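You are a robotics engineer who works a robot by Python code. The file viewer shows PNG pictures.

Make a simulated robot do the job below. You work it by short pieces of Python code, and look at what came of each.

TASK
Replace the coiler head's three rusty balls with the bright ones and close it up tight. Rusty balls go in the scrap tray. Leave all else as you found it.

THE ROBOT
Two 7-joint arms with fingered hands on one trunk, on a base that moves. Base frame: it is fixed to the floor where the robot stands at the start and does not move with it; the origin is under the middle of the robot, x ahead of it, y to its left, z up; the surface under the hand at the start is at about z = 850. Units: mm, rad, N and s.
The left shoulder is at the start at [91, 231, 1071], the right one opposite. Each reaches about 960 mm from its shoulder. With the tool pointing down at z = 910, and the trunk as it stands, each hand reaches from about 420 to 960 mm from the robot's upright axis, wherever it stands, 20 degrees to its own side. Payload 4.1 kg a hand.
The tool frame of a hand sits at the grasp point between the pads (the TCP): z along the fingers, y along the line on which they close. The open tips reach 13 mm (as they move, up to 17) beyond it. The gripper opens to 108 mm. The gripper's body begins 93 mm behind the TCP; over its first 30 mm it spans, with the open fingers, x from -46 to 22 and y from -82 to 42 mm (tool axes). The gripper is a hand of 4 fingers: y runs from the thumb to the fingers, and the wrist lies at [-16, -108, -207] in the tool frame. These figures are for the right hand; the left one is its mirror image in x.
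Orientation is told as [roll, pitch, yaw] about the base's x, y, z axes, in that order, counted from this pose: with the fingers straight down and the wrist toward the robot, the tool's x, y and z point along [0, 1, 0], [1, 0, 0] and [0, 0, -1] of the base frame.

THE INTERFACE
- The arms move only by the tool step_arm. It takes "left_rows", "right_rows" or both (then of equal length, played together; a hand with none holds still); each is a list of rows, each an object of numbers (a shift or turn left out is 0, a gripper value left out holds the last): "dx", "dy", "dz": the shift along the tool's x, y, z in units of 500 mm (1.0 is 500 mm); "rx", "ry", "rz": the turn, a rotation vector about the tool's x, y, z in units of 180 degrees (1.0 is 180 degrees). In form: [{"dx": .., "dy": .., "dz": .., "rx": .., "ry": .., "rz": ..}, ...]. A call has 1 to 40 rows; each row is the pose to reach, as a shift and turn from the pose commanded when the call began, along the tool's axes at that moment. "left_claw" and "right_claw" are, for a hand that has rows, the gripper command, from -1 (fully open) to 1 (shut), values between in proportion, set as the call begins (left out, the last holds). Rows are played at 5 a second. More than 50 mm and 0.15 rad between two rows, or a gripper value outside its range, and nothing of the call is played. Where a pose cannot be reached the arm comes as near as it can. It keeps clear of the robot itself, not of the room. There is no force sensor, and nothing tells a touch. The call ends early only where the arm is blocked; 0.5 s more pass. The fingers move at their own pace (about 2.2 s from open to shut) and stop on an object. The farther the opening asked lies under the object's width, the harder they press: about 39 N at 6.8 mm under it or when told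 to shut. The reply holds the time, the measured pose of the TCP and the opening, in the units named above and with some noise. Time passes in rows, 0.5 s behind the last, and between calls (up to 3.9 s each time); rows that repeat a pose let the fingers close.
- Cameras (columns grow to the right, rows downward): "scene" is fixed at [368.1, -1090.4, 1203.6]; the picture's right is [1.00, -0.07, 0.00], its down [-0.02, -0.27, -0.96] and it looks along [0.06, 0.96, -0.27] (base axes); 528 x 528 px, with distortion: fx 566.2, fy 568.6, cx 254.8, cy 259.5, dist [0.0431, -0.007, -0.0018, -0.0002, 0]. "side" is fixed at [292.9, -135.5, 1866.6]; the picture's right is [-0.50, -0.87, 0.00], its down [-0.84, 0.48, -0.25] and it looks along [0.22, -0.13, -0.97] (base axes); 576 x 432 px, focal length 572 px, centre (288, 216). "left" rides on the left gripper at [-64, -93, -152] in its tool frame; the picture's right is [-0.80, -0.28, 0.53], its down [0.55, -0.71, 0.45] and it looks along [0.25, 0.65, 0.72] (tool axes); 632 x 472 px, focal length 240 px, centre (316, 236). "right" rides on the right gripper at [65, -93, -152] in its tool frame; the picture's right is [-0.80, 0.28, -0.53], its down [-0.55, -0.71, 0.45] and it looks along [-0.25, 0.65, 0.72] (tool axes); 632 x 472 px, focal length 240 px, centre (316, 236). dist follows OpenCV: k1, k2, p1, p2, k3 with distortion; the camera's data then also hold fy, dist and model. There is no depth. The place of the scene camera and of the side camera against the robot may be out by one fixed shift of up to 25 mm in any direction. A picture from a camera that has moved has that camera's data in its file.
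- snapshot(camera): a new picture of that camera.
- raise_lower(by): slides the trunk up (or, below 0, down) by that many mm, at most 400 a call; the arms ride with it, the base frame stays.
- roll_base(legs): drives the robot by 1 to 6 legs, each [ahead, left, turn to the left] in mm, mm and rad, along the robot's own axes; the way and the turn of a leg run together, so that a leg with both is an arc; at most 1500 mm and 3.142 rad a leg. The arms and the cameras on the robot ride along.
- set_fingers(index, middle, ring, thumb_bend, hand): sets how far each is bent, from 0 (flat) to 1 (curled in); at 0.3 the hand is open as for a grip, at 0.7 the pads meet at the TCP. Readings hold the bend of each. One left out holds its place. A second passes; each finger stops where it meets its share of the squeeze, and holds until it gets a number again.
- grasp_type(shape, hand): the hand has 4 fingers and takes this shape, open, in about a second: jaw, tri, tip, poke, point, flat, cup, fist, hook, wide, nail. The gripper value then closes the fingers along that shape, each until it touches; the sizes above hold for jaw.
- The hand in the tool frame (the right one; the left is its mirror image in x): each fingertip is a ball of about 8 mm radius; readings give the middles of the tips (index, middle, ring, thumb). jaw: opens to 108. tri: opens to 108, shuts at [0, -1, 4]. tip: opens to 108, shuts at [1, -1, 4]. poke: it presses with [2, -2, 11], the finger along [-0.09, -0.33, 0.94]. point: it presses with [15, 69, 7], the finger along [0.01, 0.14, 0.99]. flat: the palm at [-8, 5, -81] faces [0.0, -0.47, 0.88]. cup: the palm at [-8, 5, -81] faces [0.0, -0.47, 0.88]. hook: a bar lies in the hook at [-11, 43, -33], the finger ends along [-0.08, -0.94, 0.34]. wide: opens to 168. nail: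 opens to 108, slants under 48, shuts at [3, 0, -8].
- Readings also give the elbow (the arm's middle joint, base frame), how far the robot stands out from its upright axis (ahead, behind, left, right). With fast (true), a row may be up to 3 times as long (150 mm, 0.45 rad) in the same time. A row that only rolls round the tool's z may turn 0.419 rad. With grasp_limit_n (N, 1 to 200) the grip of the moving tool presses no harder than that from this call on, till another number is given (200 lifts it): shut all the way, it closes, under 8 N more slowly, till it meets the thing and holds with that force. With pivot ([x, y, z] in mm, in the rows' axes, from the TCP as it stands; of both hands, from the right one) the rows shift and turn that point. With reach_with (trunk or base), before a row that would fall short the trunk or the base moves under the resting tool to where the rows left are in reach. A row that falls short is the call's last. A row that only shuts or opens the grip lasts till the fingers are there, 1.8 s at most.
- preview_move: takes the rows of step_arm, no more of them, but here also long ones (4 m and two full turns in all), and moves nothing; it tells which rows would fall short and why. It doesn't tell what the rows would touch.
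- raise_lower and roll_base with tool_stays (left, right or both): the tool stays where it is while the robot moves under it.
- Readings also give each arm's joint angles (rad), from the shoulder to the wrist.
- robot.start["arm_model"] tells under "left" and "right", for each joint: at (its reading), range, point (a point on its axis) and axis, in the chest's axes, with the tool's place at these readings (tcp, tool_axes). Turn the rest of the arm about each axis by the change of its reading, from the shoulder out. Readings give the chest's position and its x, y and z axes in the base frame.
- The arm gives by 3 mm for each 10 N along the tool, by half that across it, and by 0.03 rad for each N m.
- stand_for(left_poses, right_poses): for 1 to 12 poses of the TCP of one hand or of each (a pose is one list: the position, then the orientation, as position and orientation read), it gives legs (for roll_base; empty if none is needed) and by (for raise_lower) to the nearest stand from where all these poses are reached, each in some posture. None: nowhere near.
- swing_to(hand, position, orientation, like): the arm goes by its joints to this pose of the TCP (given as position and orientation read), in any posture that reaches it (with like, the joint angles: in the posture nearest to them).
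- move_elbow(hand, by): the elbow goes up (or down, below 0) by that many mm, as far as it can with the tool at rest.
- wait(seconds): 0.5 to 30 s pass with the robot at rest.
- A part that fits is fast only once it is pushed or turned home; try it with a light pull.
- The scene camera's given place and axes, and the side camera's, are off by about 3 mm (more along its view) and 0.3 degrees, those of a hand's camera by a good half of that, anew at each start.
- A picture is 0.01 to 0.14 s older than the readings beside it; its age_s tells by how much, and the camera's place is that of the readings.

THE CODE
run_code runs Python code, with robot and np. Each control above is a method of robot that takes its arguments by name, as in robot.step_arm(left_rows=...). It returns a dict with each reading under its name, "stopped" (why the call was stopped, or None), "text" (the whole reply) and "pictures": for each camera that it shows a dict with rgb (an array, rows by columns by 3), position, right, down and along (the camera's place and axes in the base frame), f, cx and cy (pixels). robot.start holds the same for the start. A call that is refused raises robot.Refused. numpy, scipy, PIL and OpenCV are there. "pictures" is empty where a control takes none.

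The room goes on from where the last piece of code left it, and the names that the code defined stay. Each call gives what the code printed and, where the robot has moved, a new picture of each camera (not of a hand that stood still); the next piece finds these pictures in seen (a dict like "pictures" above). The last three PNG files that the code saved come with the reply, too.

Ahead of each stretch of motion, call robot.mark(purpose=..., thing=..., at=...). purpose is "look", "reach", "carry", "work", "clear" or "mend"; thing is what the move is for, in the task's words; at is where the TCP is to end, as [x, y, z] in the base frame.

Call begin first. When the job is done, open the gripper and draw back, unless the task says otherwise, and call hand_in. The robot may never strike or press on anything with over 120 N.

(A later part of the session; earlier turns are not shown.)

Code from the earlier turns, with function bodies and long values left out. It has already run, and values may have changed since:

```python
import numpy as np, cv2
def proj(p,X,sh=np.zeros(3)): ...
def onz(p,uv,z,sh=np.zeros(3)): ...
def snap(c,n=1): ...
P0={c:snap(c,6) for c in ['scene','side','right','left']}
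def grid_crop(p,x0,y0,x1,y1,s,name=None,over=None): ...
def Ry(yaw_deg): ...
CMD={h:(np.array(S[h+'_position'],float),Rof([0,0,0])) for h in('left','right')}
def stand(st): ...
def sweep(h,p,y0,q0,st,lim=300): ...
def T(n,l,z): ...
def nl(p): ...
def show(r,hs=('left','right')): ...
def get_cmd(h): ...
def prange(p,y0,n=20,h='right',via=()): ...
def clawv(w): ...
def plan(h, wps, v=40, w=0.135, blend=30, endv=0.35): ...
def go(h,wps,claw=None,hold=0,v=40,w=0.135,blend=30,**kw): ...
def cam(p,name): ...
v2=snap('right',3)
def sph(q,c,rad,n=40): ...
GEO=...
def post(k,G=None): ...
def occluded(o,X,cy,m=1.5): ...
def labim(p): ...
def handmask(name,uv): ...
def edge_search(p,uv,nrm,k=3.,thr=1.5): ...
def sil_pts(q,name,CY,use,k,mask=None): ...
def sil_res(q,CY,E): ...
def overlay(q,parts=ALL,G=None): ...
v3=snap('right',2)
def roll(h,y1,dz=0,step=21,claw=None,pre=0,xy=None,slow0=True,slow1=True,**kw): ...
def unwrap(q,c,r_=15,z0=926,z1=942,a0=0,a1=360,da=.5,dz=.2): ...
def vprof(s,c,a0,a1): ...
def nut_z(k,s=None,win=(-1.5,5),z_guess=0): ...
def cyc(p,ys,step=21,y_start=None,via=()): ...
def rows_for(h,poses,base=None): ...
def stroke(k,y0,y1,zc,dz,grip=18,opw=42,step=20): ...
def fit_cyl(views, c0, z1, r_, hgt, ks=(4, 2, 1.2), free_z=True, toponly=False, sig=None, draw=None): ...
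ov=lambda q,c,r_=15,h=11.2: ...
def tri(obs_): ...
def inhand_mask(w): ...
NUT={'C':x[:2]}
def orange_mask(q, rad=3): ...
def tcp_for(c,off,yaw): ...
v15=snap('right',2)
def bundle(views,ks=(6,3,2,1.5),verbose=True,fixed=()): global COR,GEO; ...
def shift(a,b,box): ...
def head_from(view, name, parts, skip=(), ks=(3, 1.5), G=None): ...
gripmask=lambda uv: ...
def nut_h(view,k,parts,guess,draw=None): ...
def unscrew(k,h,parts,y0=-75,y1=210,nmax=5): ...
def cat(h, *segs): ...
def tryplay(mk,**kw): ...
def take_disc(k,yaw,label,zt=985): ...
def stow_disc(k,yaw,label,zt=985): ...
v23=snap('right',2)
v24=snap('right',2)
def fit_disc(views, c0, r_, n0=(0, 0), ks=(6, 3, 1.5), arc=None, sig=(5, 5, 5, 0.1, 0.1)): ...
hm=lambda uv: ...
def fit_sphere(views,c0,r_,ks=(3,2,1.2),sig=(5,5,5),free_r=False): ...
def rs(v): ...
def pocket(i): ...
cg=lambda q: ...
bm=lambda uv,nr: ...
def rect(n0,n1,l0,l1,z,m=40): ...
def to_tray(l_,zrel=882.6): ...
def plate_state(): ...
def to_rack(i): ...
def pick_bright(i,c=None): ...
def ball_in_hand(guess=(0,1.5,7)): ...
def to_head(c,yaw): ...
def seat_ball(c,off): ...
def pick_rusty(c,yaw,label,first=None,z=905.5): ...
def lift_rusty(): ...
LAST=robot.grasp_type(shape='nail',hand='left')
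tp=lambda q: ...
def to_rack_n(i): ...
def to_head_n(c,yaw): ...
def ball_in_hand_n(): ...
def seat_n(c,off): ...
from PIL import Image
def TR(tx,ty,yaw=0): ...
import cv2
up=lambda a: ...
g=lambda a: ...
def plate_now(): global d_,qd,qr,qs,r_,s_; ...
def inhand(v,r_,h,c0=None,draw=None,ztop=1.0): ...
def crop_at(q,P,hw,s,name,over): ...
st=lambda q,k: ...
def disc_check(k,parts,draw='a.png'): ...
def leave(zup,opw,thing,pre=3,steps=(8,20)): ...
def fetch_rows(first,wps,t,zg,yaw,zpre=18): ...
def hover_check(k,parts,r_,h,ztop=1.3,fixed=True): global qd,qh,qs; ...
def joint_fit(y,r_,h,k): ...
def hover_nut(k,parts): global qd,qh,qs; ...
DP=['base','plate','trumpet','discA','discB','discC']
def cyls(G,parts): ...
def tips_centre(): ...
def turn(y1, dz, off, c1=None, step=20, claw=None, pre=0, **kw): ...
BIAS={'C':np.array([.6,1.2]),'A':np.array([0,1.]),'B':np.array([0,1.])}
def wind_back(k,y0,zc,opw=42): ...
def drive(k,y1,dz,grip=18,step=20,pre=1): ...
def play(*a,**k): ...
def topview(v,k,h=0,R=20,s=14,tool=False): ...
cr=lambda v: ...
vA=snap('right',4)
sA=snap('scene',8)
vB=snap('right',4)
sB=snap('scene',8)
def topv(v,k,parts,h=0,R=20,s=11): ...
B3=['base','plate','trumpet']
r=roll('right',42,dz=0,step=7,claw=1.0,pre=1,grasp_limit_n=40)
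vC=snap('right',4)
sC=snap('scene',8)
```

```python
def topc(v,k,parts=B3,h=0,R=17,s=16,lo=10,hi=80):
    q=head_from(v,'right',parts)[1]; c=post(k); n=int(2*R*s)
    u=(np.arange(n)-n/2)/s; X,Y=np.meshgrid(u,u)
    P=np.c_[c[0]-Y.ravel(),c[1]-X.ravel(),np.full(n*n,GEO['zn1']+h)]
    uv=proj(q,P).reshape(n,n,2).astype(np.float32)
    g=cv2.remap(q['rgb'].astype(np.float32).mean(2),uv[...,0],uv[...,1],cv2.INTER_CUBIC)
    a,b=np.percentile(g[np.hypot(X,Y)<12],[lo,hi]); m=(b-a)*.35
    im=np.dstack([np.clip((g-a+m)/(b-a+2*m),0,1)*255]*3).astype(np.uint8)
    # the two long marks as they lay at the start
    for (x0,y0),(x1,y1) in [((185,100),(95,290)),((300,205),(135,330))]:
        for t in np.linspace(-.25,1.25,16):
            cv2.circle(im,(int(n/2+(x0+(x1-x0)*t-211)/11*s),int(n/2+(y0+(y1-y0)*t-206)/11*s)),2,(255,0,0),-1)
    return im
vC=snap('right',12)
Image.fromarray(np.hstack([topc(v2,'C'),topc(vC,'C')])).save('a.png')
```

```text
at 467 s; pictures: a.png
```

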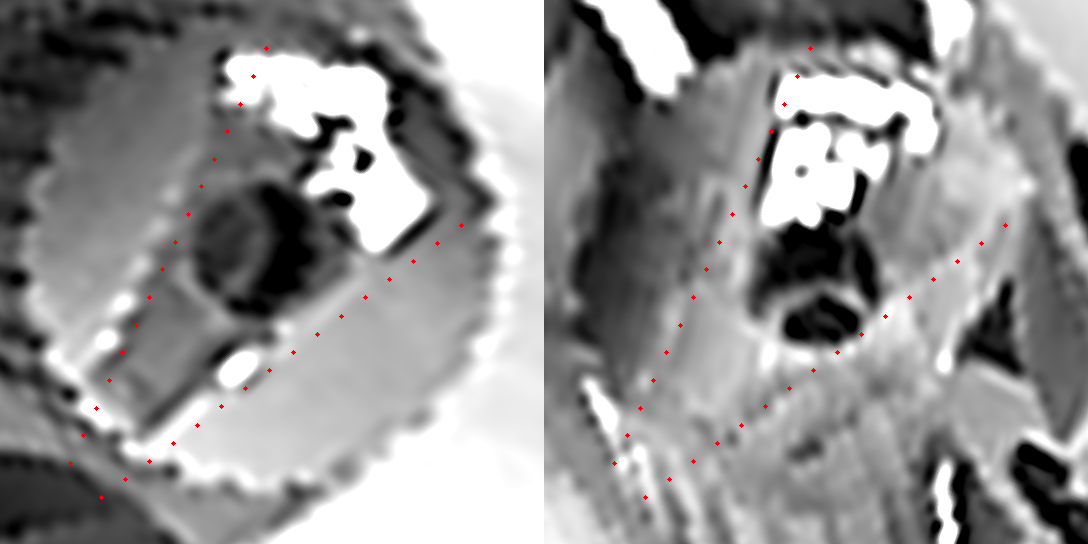

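```python
p=CMD['right'][0].copy()
robot.mark(purpose='clear',thing='first knurled nut',at=[p[0],p[1],966])
r=play(R=[(p+[0,0,dz],Ry(42),42) for dz in (0,.3,1,6,16,28)],rc=clawv(44))
NUT['A']=np.array([535.0,-218.7])
t=tcp_for(NUT['A'],[.8,-.3],125)
robot.mark(purpose='reach',thing='second knurled nut',at=[*t,875.3])
P_=fetch_rows([],[(np.r_[372,-425,975],50),(np.r_[400,-320,975],75),(np.r_[495,-245,965],105),(np.r_[t,930],125)],t,875.3,125,zpre=24)
print(len(P_))
r=play(R=P_)
v=snap('right',2); q=cam(v,'right')
y,E_,sd=fit_cyl([(q,gripmask)],NUT['A'],877.5,GEO['rn'],11.1,ks=(3,1.5),sig=(5,5,.3)); print(y.round(1),sd.round(2),(y[:2]-np.array(r['right_position'][:2])).round(1))
grid_crop(q,250,220,370,340,7,'a.png',ov(q,y))
d_=snap('side',8); qd=cam(d_,'side'); q0=cam(P0['side'],'side')
def sidecrop(q,k,hw=14,s=16):
    uv=proj(q,np.r_[post(k),940][None])[0].round().astype(int); return cv2.resize(q['rgb'][uv[1]-hw:uv[1]+hw,uv[0]-hw:uv[0]+hw],None,fx=s,fy=s,interpolation=cv2.INTER_CUBIC)
Image.fromarray(np.hstack([sidecrop(q0,'C'),sidecrop(qd,'C')])).save('b.png')
print('C',np.round(np.array(nut_z('C',win=(-1.5,2)))-[.33,.4],2), r['right_joint angles'])
```

```text
right t 469.4 pos [373.9, -455.5, 967.5] yaw 42 err [-0.4  0.3  1.7] [0.   0.   0.11] w 44.4 bend [0.53, 0.54, 0.95, 0.53]  
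15
right t 472.7 pos [535.7, -217.1, 875.5] yaw 125.0 err [0.2 0.9 0.2] [-0.27  0.09  0.08] w 44.4 bend [0.54, 0.54, 0.95, 0.53]  
[ 536.  -219.3  877.5] [0.52 0.44 0.3 ] [ 0.3 -2.2]
C [-0.04  0.07] [1.431, 0.422, -1.724, 0.991, -0.745, 1.342, 1.131]
at 473 s; pictures: scene, right, side, a.png, b.png
```

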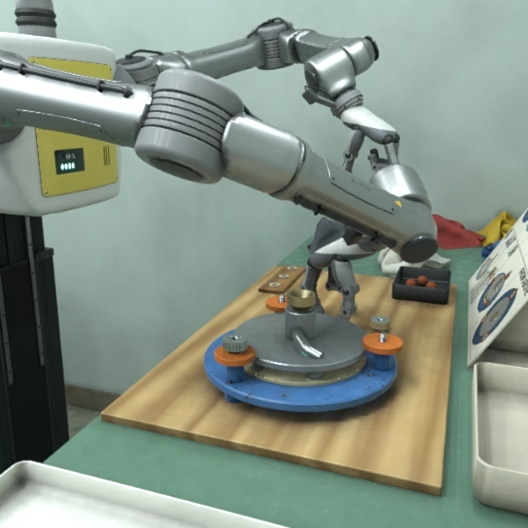

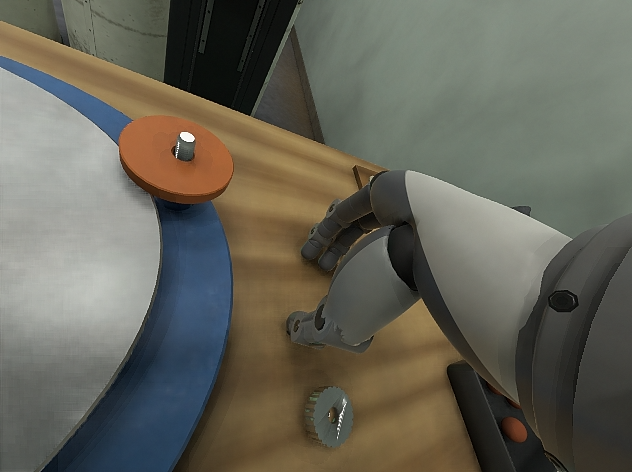

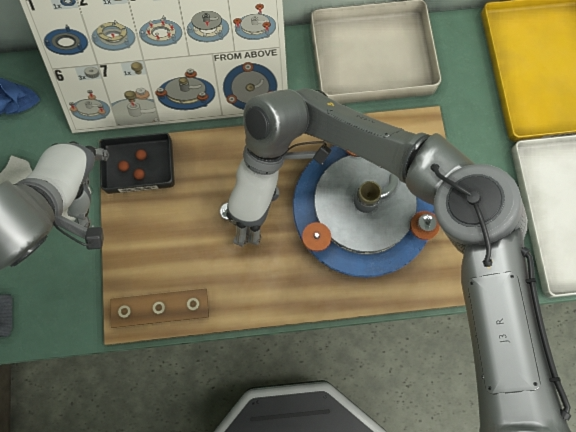

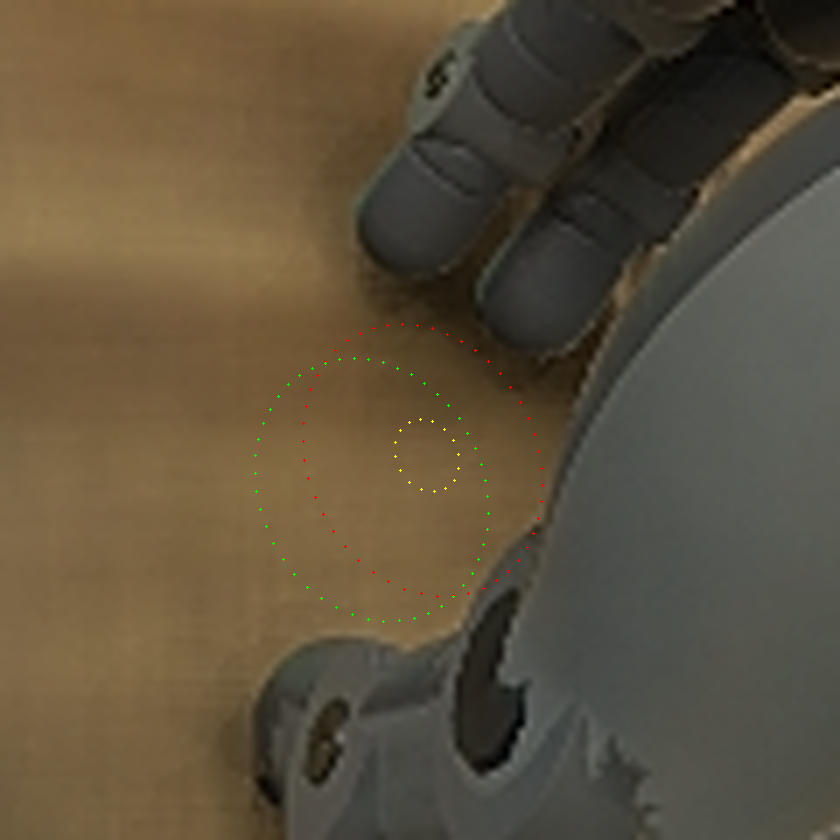

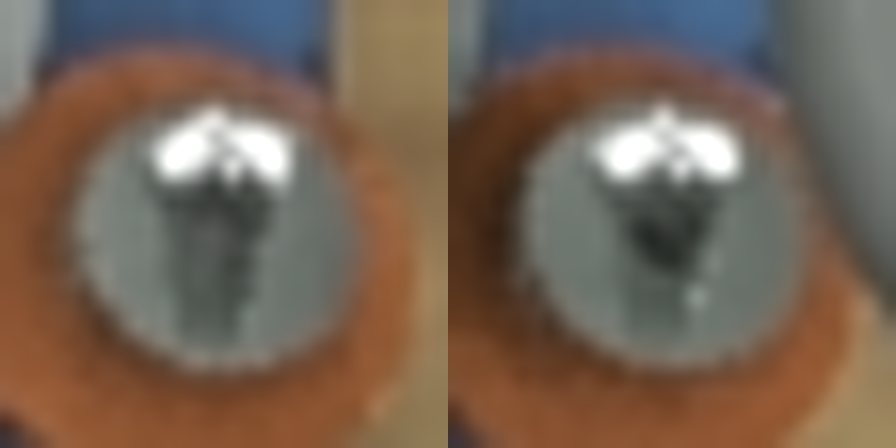

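```python
for p_,R_,y_ in P_: print(p_.round(1),round(y_,1))
print(LAST['text'][-1100:])
grid_crop(qd,195,160,305,270,9,'a.png')
s_=snap('scene',8); qs=cam(s_,'scene'); grid_crop(qs,270,240,420,350,7,'b.png')
l_=snap('left',4); Image.fromarray(l_['rgb']).resize((1264,944),Image.LANCZOS).save('c.png')
```

```text
[ 373.  -436.9  971.4] 46.9
[ 377.7 -403.7  975. ] 55.1
[ 386.8 -369.4  975. ] 63.2
[ 396.1 -335.1  975. ] 71.4
[ 414.6 -308.5  973.5] 79.6
[ 440.4 -288.1  970.7] 87.8
[ 466.3 -267.7  968. ] 95.9
[ 491.2 -248.2  964.1] 104.1
[ 509.7 -235.2  952.3] 112.3
[ 526.3 -224.1  937.9] 120.5
[ 535.5 -218.   915. ] 125.0
[ 535.5 -218.   899.3] 125.0
[ 535.5 -218.   890.7] 125.0
[ 535.5 -218.   880.3] 125.0
[ 535.5 -218.   875.3] 125.0
t: 472.7
left_position: [649.1, -10.5, 1059.0]
left_orientation: [-0.001, 0.003, -0.608]
left_gripper_width: 103.1
left_shape: nail
left_bend: [0.31, 0.93, 0.95, 0.31]
left_fingertips: [[-0.1, 60.1, 5.2], [9.5, -4.3, -51.0], [28.0, -8.0, -59.8], [7.0, -60.8, 2.6]]
left_joint angles: [1.588, 1.414, -1.517, 1.95, -1.808, 0.923, -2.306]
left_elbow: [486.1, 379.1, 1343.7]
right_position: [535.7, -217.1, 875.5]
right_orientation: [0.004, 0.003, 2.183]
right_gripper_width: 44.4
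right_shape: tri
right_bend: [0.54, 0.54, 0.95, 0.53]
right_fingertips: [[10.4, 29.9, 3.5], [-9.3, 29.6, 4.4], [-27.2, -7.0, -60.3], [-2.4, -30.8, 2.1]]
right_joint angles: [1.431, 0.422, -1.724, 0.991, -0.745, 1.342, 1.131]
right_elbow: [318.4, -438.3, 1189.8]
right joints allow a turn about the tool's z of: [1.745, -6.283]
trunk travel left (down, up): [-728.0, 212.0]
robot x, y, heading: [-1.4, -2.4, -0.425]
stands out: [763.0, 289.0, 629.0, 349.0]
chest position: [5.5, -1.5, 1219.7]
chest axes: [[0.912, -0.4102, -0.0046], [0.4102, 0.912, -0.0012], [0.0047, -0.0008, 1.0]]
at 473 s; pictures: a.png, b.png, c.png
```

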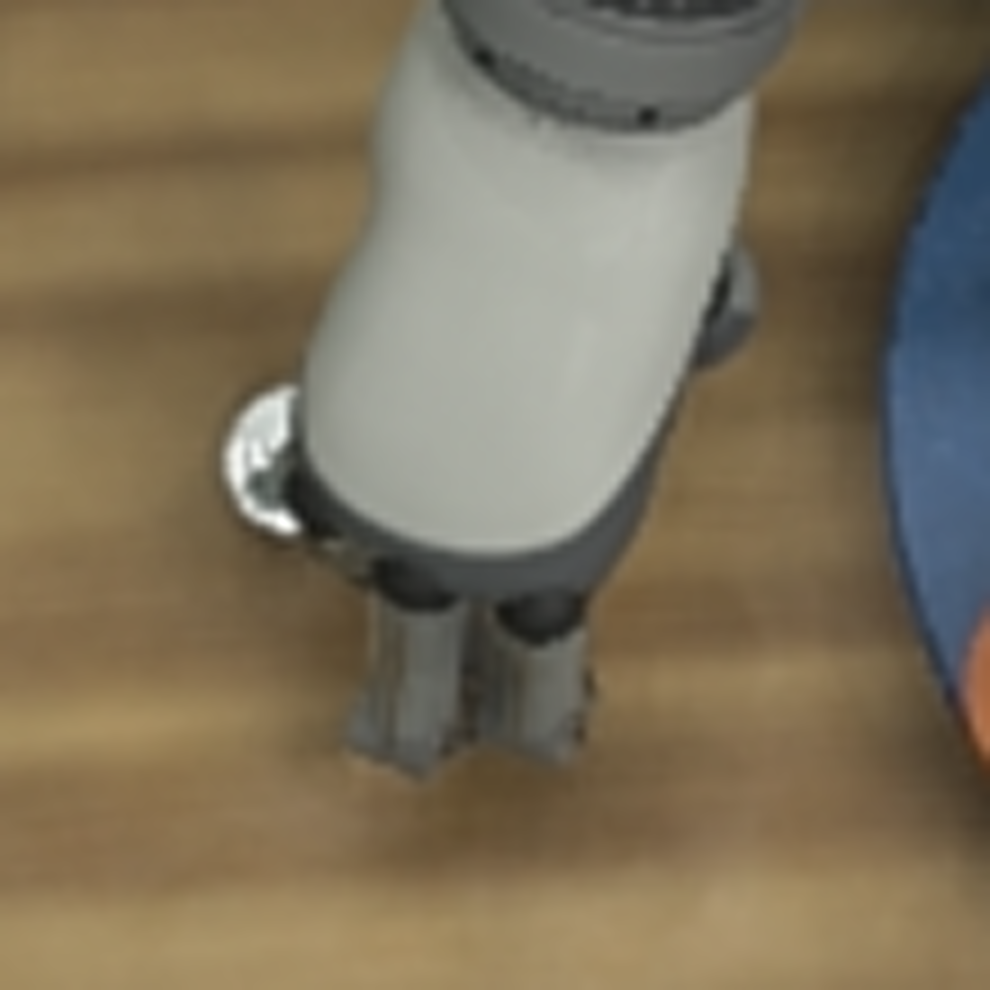

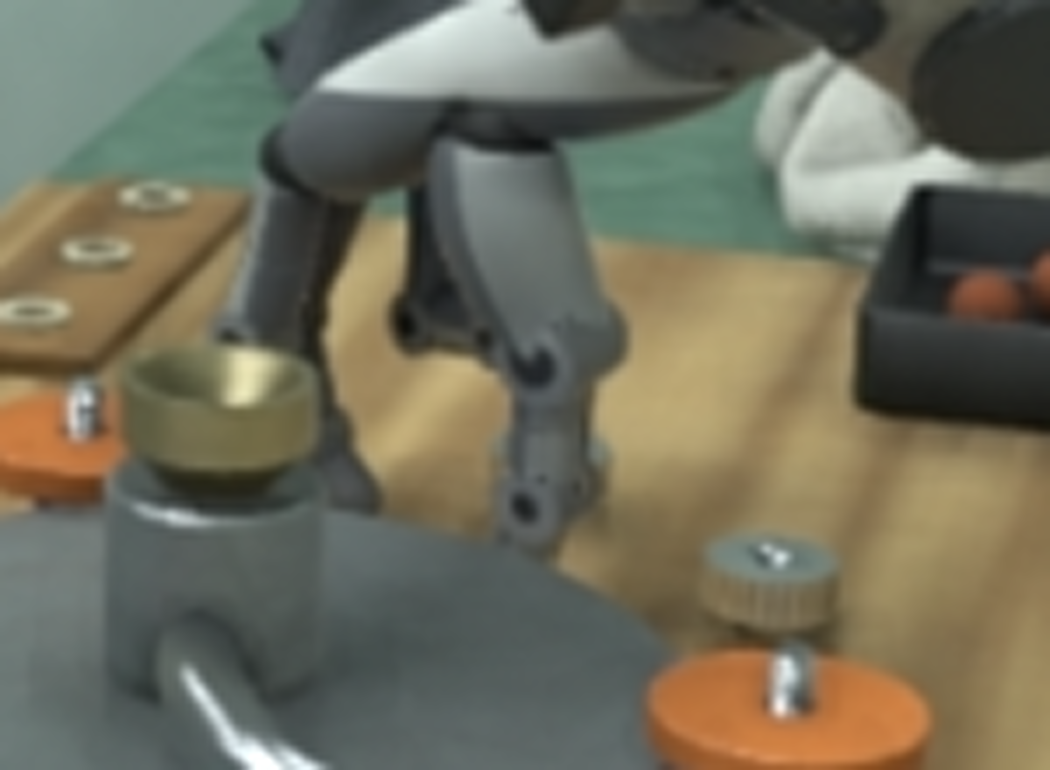

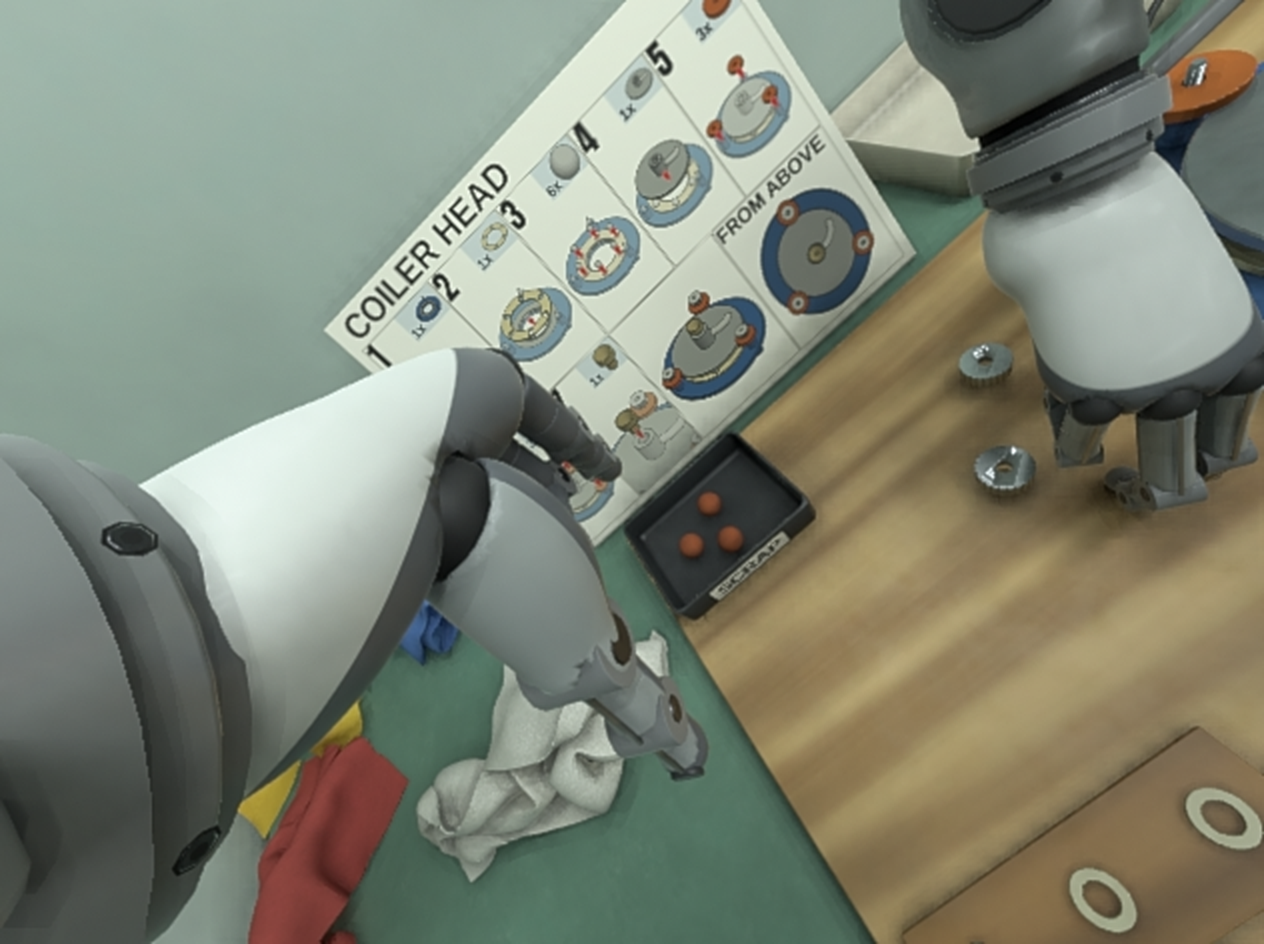

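```python
ql=cam(l_,'left')
c0=onz(qd,np.array([[228.,211.]]),877.5); print(c0)
c0=np.ravel(c0)[:2]
yB,E_,sd=fit_cyl([(ql,None)],NUT['B'],877.5,GEO['rn'],11.1,ks=(6,3,1.5),sig=(5,5,.2)); print('B from left',yB.round(1),sd.round(2))
cl=np.ravel(onz(ql,np.array([[502.5,233.]]),877.5))[:2]; print(cl)
yA,E_,sd=fit_cyl([(ql,None)],cl,877.5,GEO['rn'],11.1,ks=(6,3,1.5),sig=(5,5,.2)); print('A from left',yA.round(1),sd.round(2))
yA2,E_,sd=fit_cyl([(qd,lambda uv:uv[:,0]>227)],yA[:2],877.5,GEO['rn'],11.1,ks=(3,1.5),sig=(5,5,.2)); print('A from side',yA2.round(1),sd.round(2))
yA3,E_,sd=fit_cyl([(ql,None),(qd,lambda uv:uv[:,0]>227)],yA[:2],877.5,GEO['rn'],11.1,ks=(3,1.5)); print('A both',yA3.round(1),sd.round(2))
grid_crop(ql,460,160,540,260,10,'a.png',ov(ql,yA)+ov(ql,yB))
grid_crop(qd,210,195,250,230,20,'b.png',ov(qd,yA3))
crop_at(qs,yA3,25,15,'c.png',ov(qs,yA3))
```

```text
Traceback (most recent call last):
  File "code119", line 3, in <module>
    c0=onz(qd,np.array([[228.,211.]]),877.5); print(c0)
  File "code3", line 18, in onz
    d=ray(p,uv); o=np.array(p['position'])+sh; return o+d*(z-o[2])/d[2]
  File "code3", line 13, in ray
    x=(uv[0]-p['cx'])/p['f']; y=(uv[1]-p['cy'])/p.get('fy',p['f'])
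                                 ~~^^^
IndexError: index 1 is out of bounds for axis 0 with size 1
at 473 s; pictures: none, as the robot has not moved
```

```python
c0=onz(qd,[228.,211.],877.5)[:2]; print(c0)
yB,E_,sd=fit_cyl([(ql,None)],NUT['B'],877.5,GEO['rn'],11.1,ks=(6,3,1.5),sig=(5,5,.2)); print('B from left',yB.round(1),sd.round(2))
cl=onz(ql,[502.5,233.],877.5)[:2]; print(cl)
yA,E_,sd=fit_cyl([(ql,None)],cl,877.5,GEO['rn'],11.1,ks=(6,3,1.5),sig=(5,5,.2)); print('A from left',yA.round(1),sd.round(2))
yA2,E_,sd=fit_cyl([(qd,lambda uv:uv[:,0]>227)],yA[:2],877.5,GEO['rn'],11.1,ks=(3,1.5),sig=(5,5,.2)); print('A from side',yA2.round(1),sd.round(2))
yA3,E_,sd=fit_cyl([(ql,None),(qd,lambda uv:uv[:,0]>227)],yA[:2],877.5,GEO['rn'],11.1,ks=(3,1.5)); print('A both',yA3.round(1),sd.round(2))
grid_crop(ql,460,160,540,260,10,'a.png',ov(ql,yA)+ov(ql,yB))
grid_crop(qd,210,195,250,230,20,'b.png',ov(qd,yA3))
crop_at(qs,yA3,25,15,'c.png',ov(qs,yA3))
```

```text
[ 578.09007293 -175.67215145]
B from left [ 612.7 -251.8  877.5] [0.15 0.26 0.2 ]
[ 578.83367176 -176.1973794 ]
A from left [ 578.9 -175.7  877.5] [0.15 0.21 0.2 ]
A from side [ 578.3 -176.6  877.5] [0.33 0.32 0.2 ]
A both [ 579.1 -176.7  875.7] [0.17 0.29 0.6 ]
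at 473 s; pictures: a.png, b.png, c.png
```

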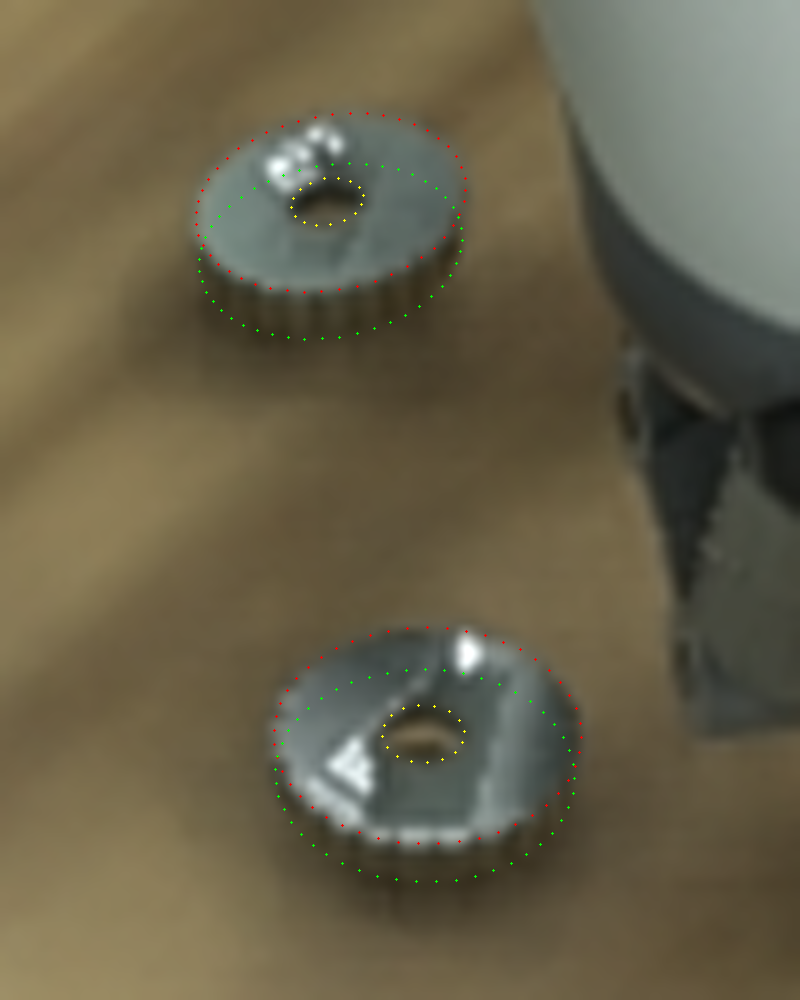

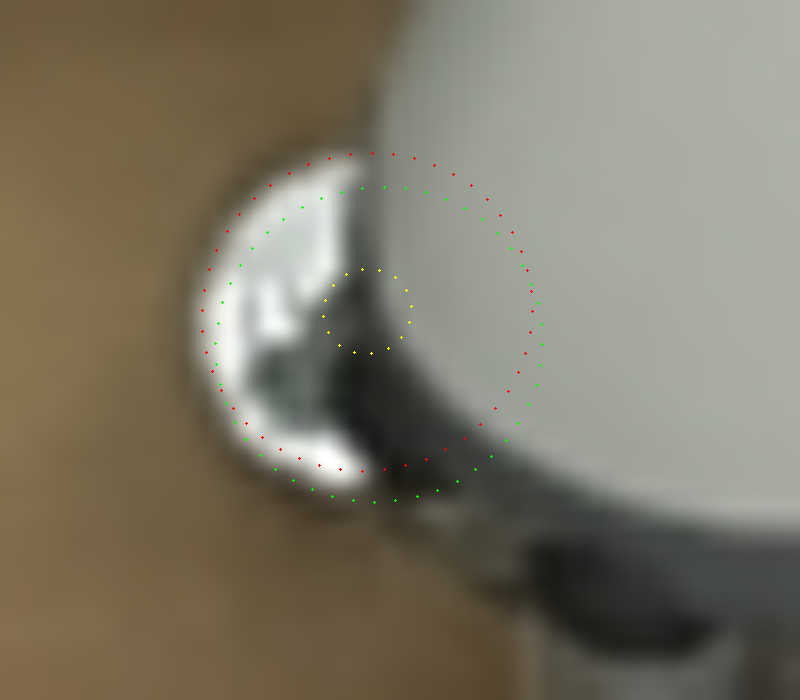

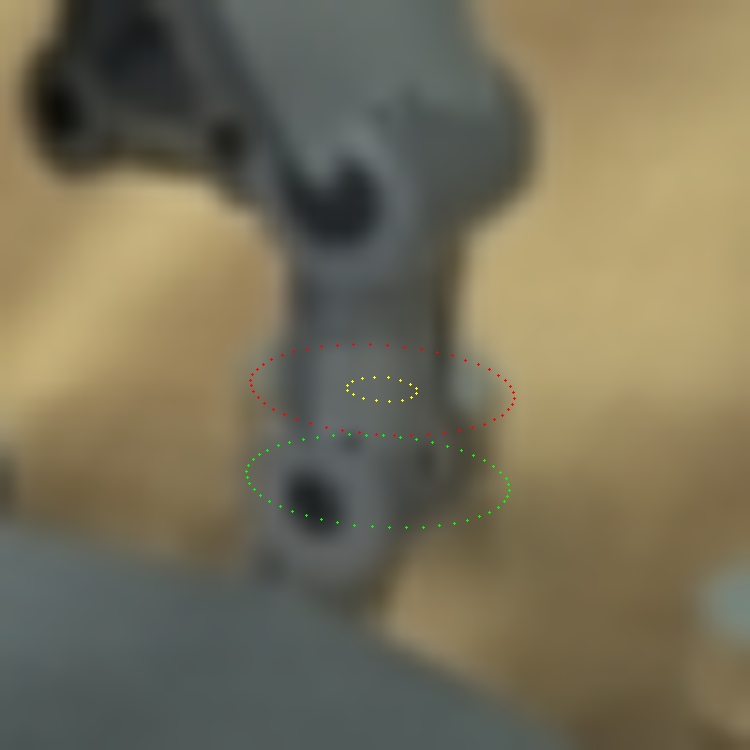

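```python
NUT['A']=np.array([578.0,-176.2])
t=tcp_for(NUT['A'],[.8,-.3],130)
robot.mark(purpose='mend',thing='second knurled nut',at=[*t,875.3])
p=CMD['right'][0].copy()
r=go('right',[(np.r_[p[:2],908],125),(np.r_[t,908],130),(np.r_[t,897],130)],v=20,blend=14)
v=snap('right',2); q=cam(v,'right')
y,E_,sd=fit_cyl([(q,None)],NUT['A'],877.5,GEO['rn'],11.1,ks=(4,2,1.5),sig=(5,5,.3)); print(y.round(1),sd.round(2),(y[:2]-np.array(r['right_position'][:2])).round(1))
grid_crop(q,240,230,360,350,7,'a.png',ov(q,y)); print(r['right_joint angles'],r['right_elbow'])
```

```text
right t 474.5 pos [578.4, -175.6, 896.7] yaw 130.0 err [-0.  -0.1 -0.3] [-0.02  0.29  0.12] w 44.4 bend [0.54, 0.54, 0.95, 0.53]  
[ 578.  -176.3  877.5] [0.1  0.22 0.28] [-0.4 -0.7]
[1.48, 0.218, -1.728, 0.681, -0.696, 1.513, 1.025] [353.1, -358.2, 1184.3]
at 474 s; pictures: scene, right, side, a.png
```

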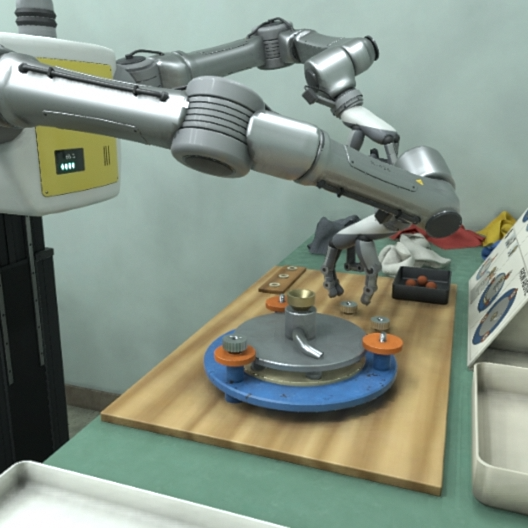

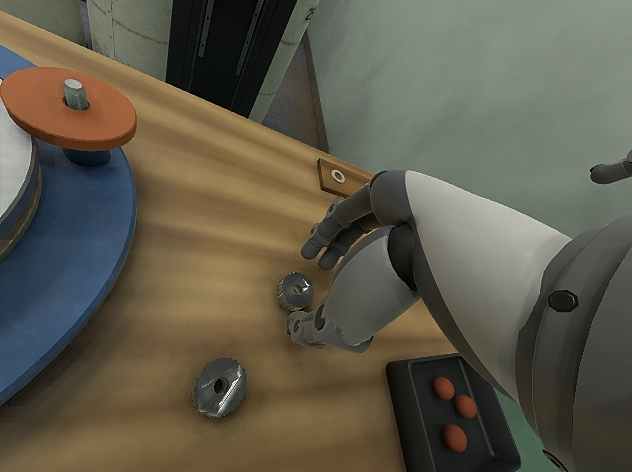

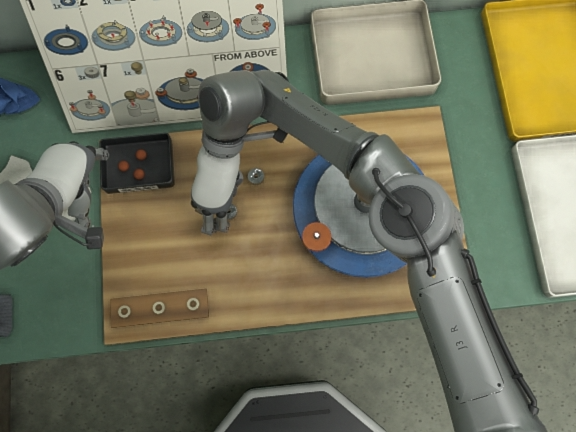

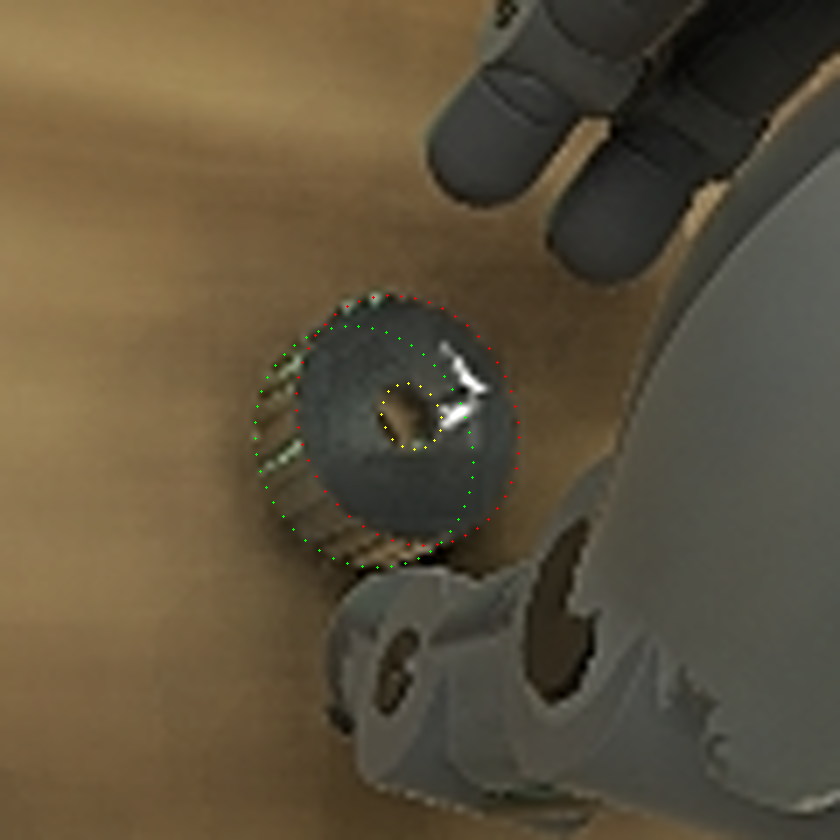

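```python
p=CMD['right'][0].copy()
r=play(R=[(np.r_[p[:2],z_],Ry(130),130) for z_ in (891,883,877.5,875.5)])
v=snap('right',2); q=cam(v,'right')
y,E_,sd=fit_cyl([(q,gripmask)],NUT['A'],877.5,GEO['rn'],11.1,ks=(3,1.5),sig=(5,5,.3)); print(y.round(1),sd.round(2),(y[:2]-np.array(r['right_position'][:2])).round(1))
assert sd[0]<.35 and np.linalg.norm(y[:2]-r['right_position'][:2])<3.5
p=CMD['right'][0].copy()
r=play(R=[(p,Ry(130),130)],rc=1.0,grasp_limit_n=18)
print(r['right_fingertips'],tips_centre())
assert 15<r['right_gripper_width']<31
off=np.clip(tips_centre(),-2,2)
t=tcp_for(post('A'),off,205)+[0,1.2]
robot.mark(purpose='carry',thing='second knurled nut',at=[*t,943])
P_=cat('right',([(np.r_[p[:2],898],130)],dict(v=14,endv=1)),([(np.r_[p[:2]+[-20,-15],965],148),(np.r_[t+[8,8],978],200),(np.r_[t,966],205)],dict(v=32,w=.145,blend=28,endv=.5)),([(np.r_[t,954],205)],dict(v=8)))
r=play(R=P_); print(r['right_joint angles'],r['right_elbow'],r["right joints allow a turn about the tool's z of"])
y,z=hover_nut('A',DP)
```

```text
right t 476.5 pos [579.6, -175.8, 875.0] yaw 130 err [ 1.2 -0.3 -0.5] [-0.1   0.21  0.12] w 44.4 bend [0.54, 0.54, 0.95, 0.53]  
[ 578.6 -177.2  877.5] [0.17 0.27 0.29] [-1.  -1.4]
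right t 478.4 pos [580.0, -176.2, 874.6] yaw 130 err [ 1.6 -0.7 -0.9] [-0.02  0.29  0.12] w 20.7 bend [0.63, 0.64, 0.99, 0.6]  
[[11.0, 17.5, 5.1], [-10.2, 16.7, 3.9], [-26.1, -6.1, -66.6], [-1.0, -21.1, 3.8]] [ 1.06706895 -0.57732713]
right t 482.1 pos [448.6, -283.0, 954.6] yaw 205.0 err [ 0.  -0.9  0.6] [0.23 0.05 0.19] w 19.5 bend [0.63, 0.65, 1.0, 0.6]  
[1.693, 0.511, -1.817, 1.384, -1.129, 1.733, 0.213] [317.3, -437.8, 1298.4] [2.967, -4.887]
rel post [1.   0.34] 956.4 [0.7  0.15 0.88] head [-0.16  0.67  0.36]
joint [1.33 0.39] 957.0 [0.17 0.14 0.17]
at 482 s; pictures: scene, right, side, a.png, b.png, c.png
```

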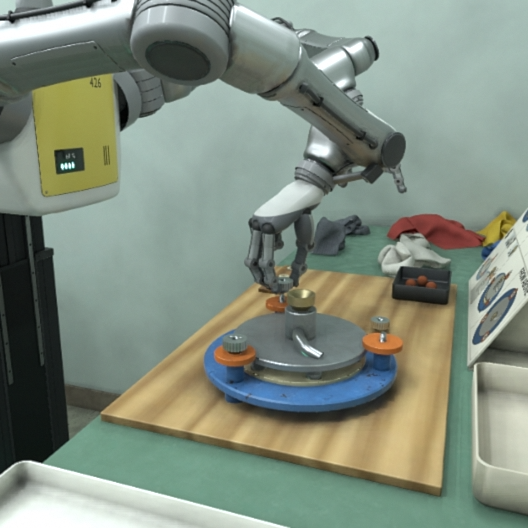

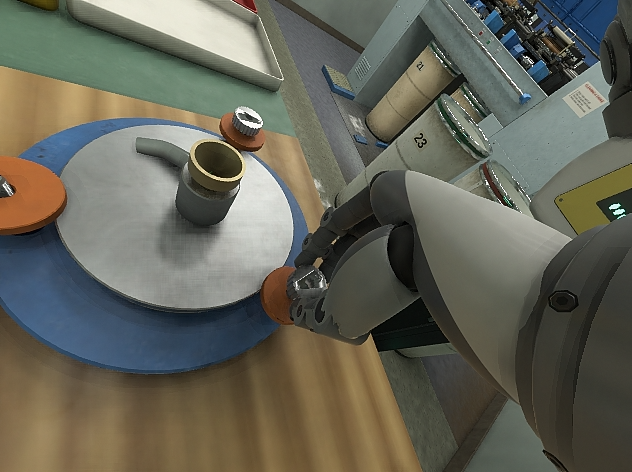

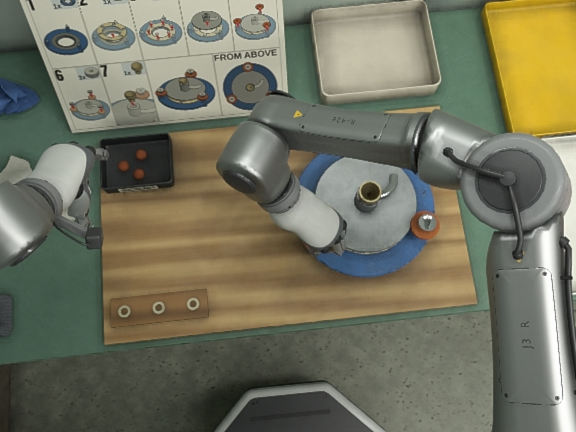

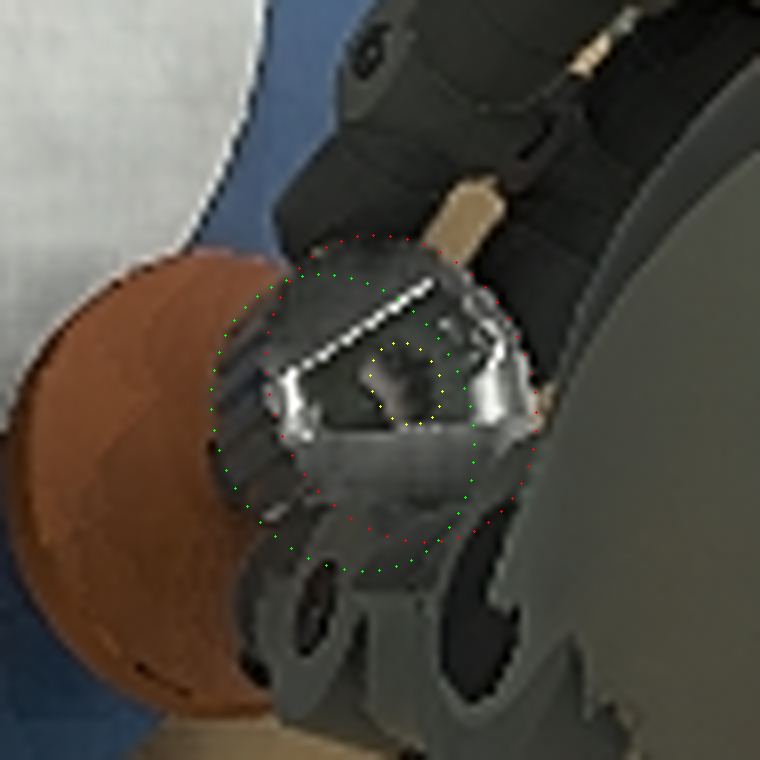

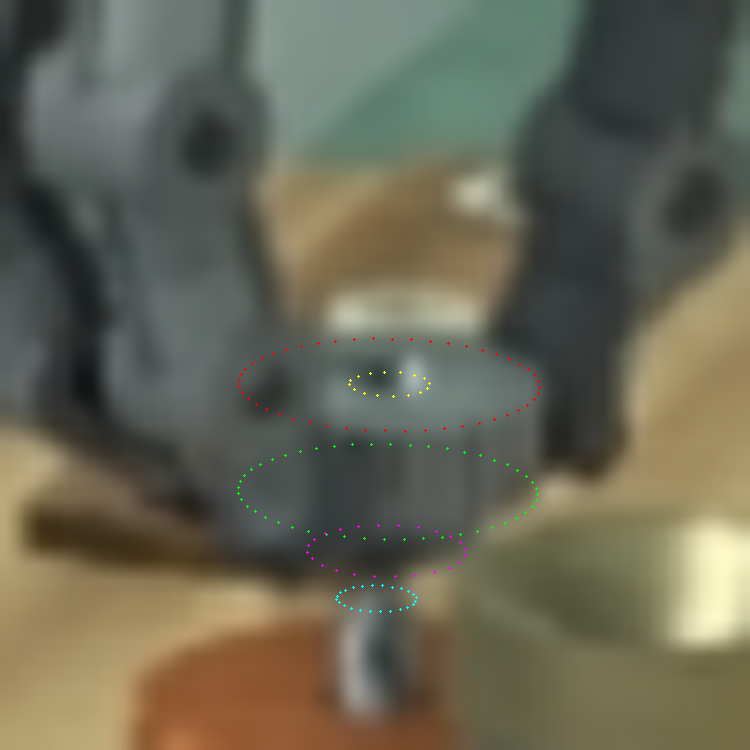

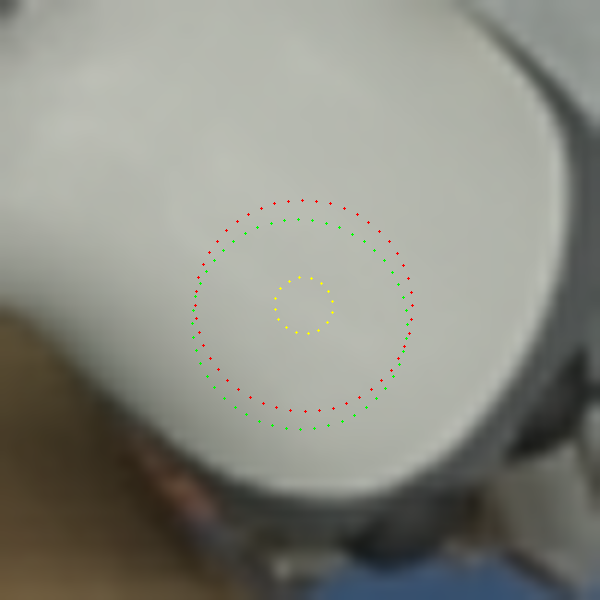

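```python
d=np.array([-1.25,-.4])
p=CMD['right'][0].copy(); t=p[:2]+d
r=play(R=[(np.r_[p[:2]+d*.8,952.5],Ry(205),205)]+[(np.r_[t,z_],Ry(205),205) for z_ in (950.8,948.5,946,943.5,942,941.3)])
y,z=hover_nut('A',DP); print('height',z[2]-GEO['zn1'], nut_z('A',z_guess=4),tips_centre())
vA=snap('right',4); Image.fromarray(np.hstack([topc(v15,'A'),topc(vA,'A',h=z[2]-GEO['zn1'])])).save('c.png')
```

```text
right t 484.0 pos [446.6, -282.8, 943.9] yaw 205 err [-0.7 -0.3  2.6] [0.08 0.1  0.19] w 19.5 bend [0.63, 0.65, 1.0, 0.6]  
rel post [0.33 0.28] 945.8 [0.66 0.14 0.84] head [ 0.31 -0.64  0.23]
joint [-0.13  0.27] 945.2 [0.16 0.14 0.16]
height 4.779966055652039 [np.float64(5.09), np.float64(5.12)] [ 0.80101649 -1.54013231]
at 484 s; pictures: scene, right, side, a.png, b.png, c.png
```

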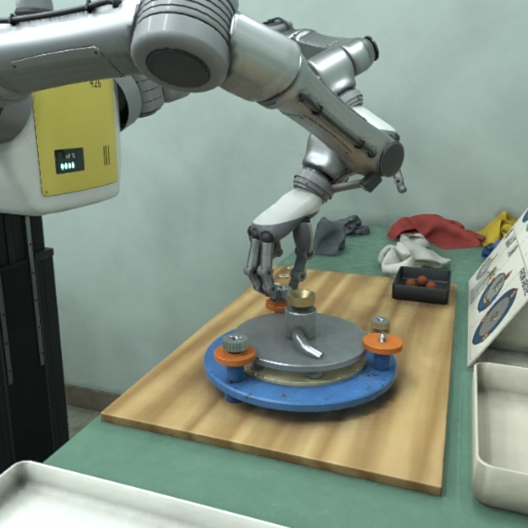

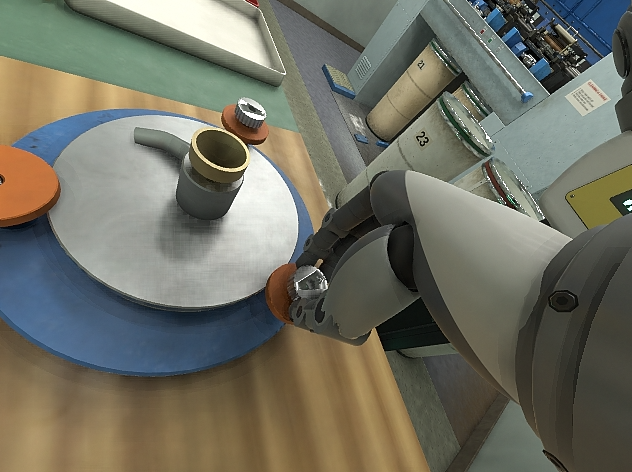

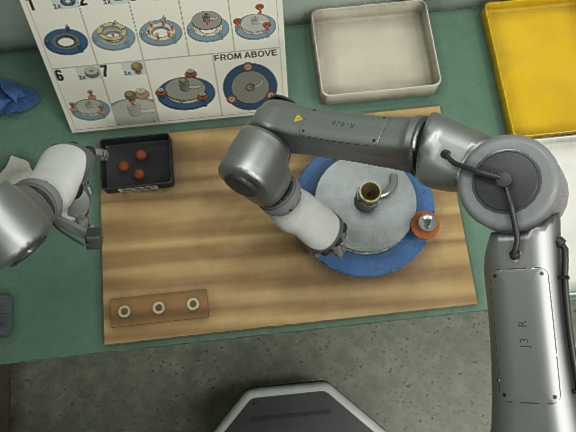

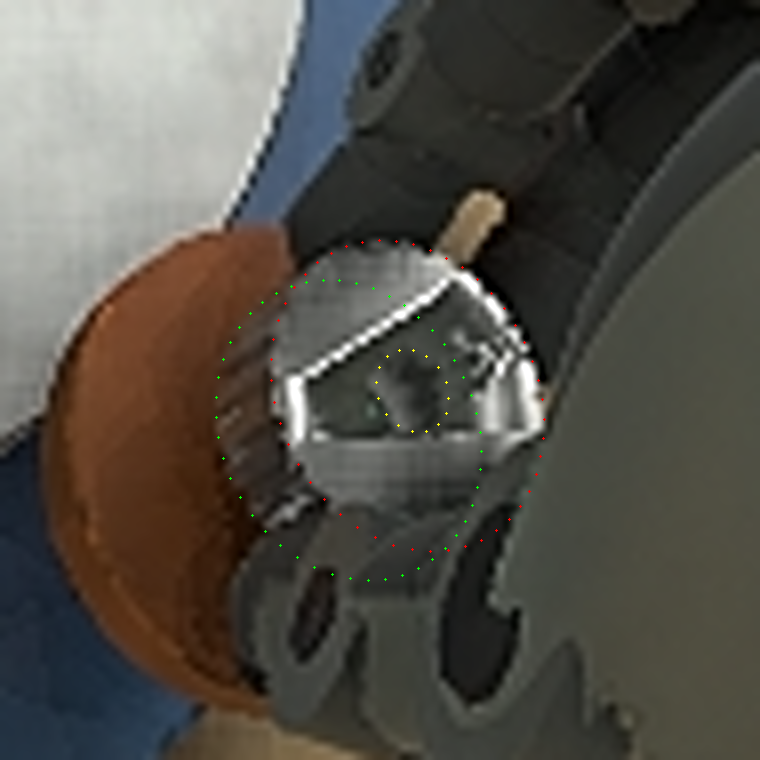

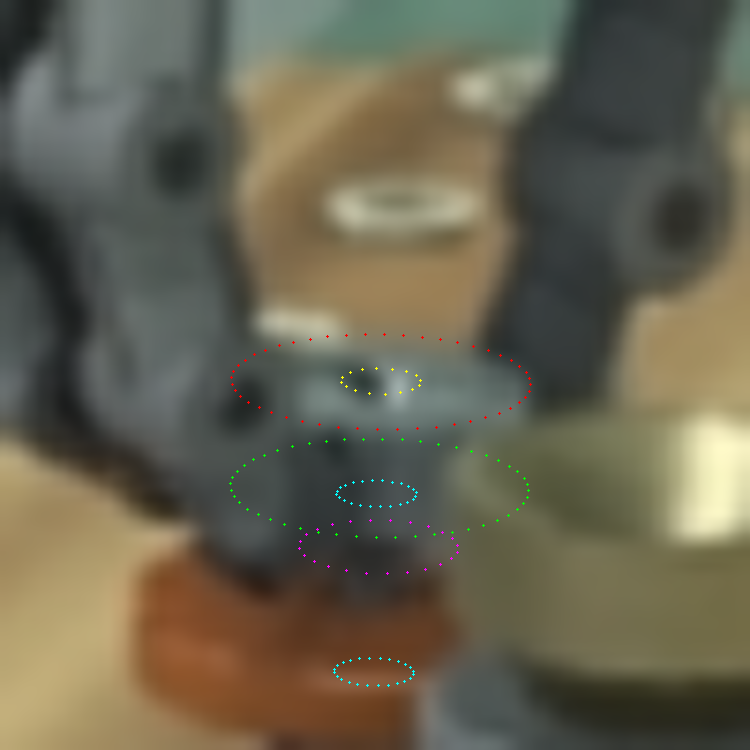

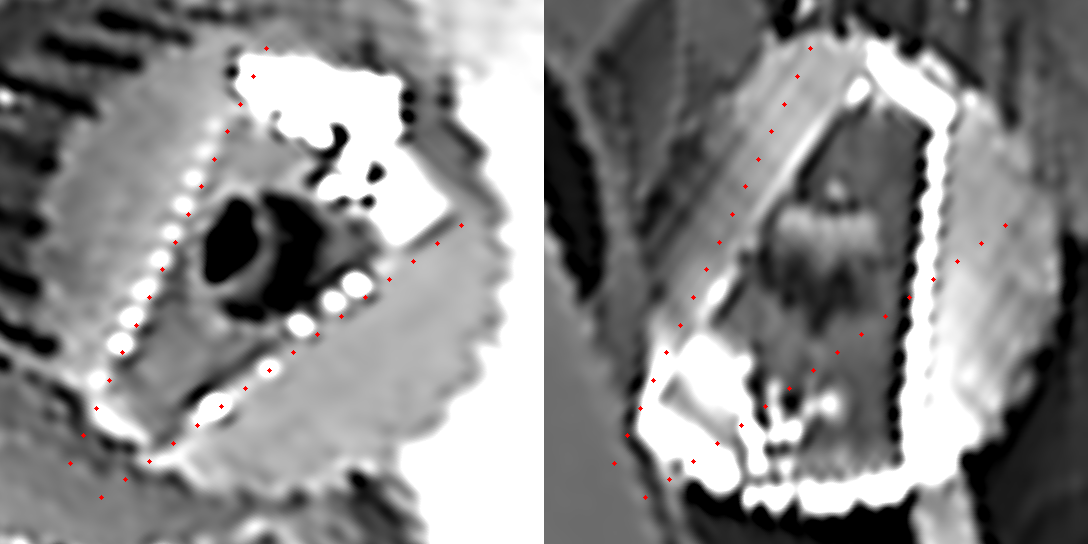

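```python
robot.mark(purpose='work',thing='second knurled nut',at=[*post('A'),939])
BIAS['A']=np.array([-.3,.8])
r=turn(52,-.8,[1.3,-1.3],c1=post('A')+BIAS['A'])
print(r['right_joint angles'],r["right joints allow a turn about the tool's z of"])
v=snap('right',3); print(nut_h(v,'A',DP,[3,4,5],'a.png'))
r=wind_back('A',362,938+4.6); print(r['right_joint angles'],r['right_elbow'],r["right joints allow a turn about the tool's z of"])
vA=snap('right',4); hh=nut_h(vA,'A',DP,[3,4,5],'a.png'); print(hh,np.round(np.array(nut_z('A',z_guess=4.3,win=(-1.5,2)))-[.18,.15],2))
Image.fromarray(np.hstack([topc(v15,'A'),topc(vA,'A',h=hh[0])])).save('c.png')
```

```text
right t 486.5 pos [450.1, -283.6, 943.1] yaw 52.0 err [-1.  -0.6  2.6] [ 0.08  0.01 -0.15] w 19.5 bend [0.63, 0.64, 1.0, 0.6]  
[1.682, 0.998, -2.061, 1.873, -0.902, 0.279, 2.402] [0.349, -6.283]
(5.3, 6.8)
right t 491.5 pos [449.8, -282.6, 943.9] yaw 362.0 err [0.6 0.7 1.3] [-0.4   0.04  0.18] w 43.9 bend [0.54, 0.55, 0.95, 0.53]  
[1.902, 0.831, -2.028, 2.114, -2.318, 0.731, -1.487] [236.3, -505.7, 1399.2] [5.76, -2.094]
(4.59, 10.5) [4.81 4.62]
at 491 s; pictures: scene, right, side, a.png, c.png
```

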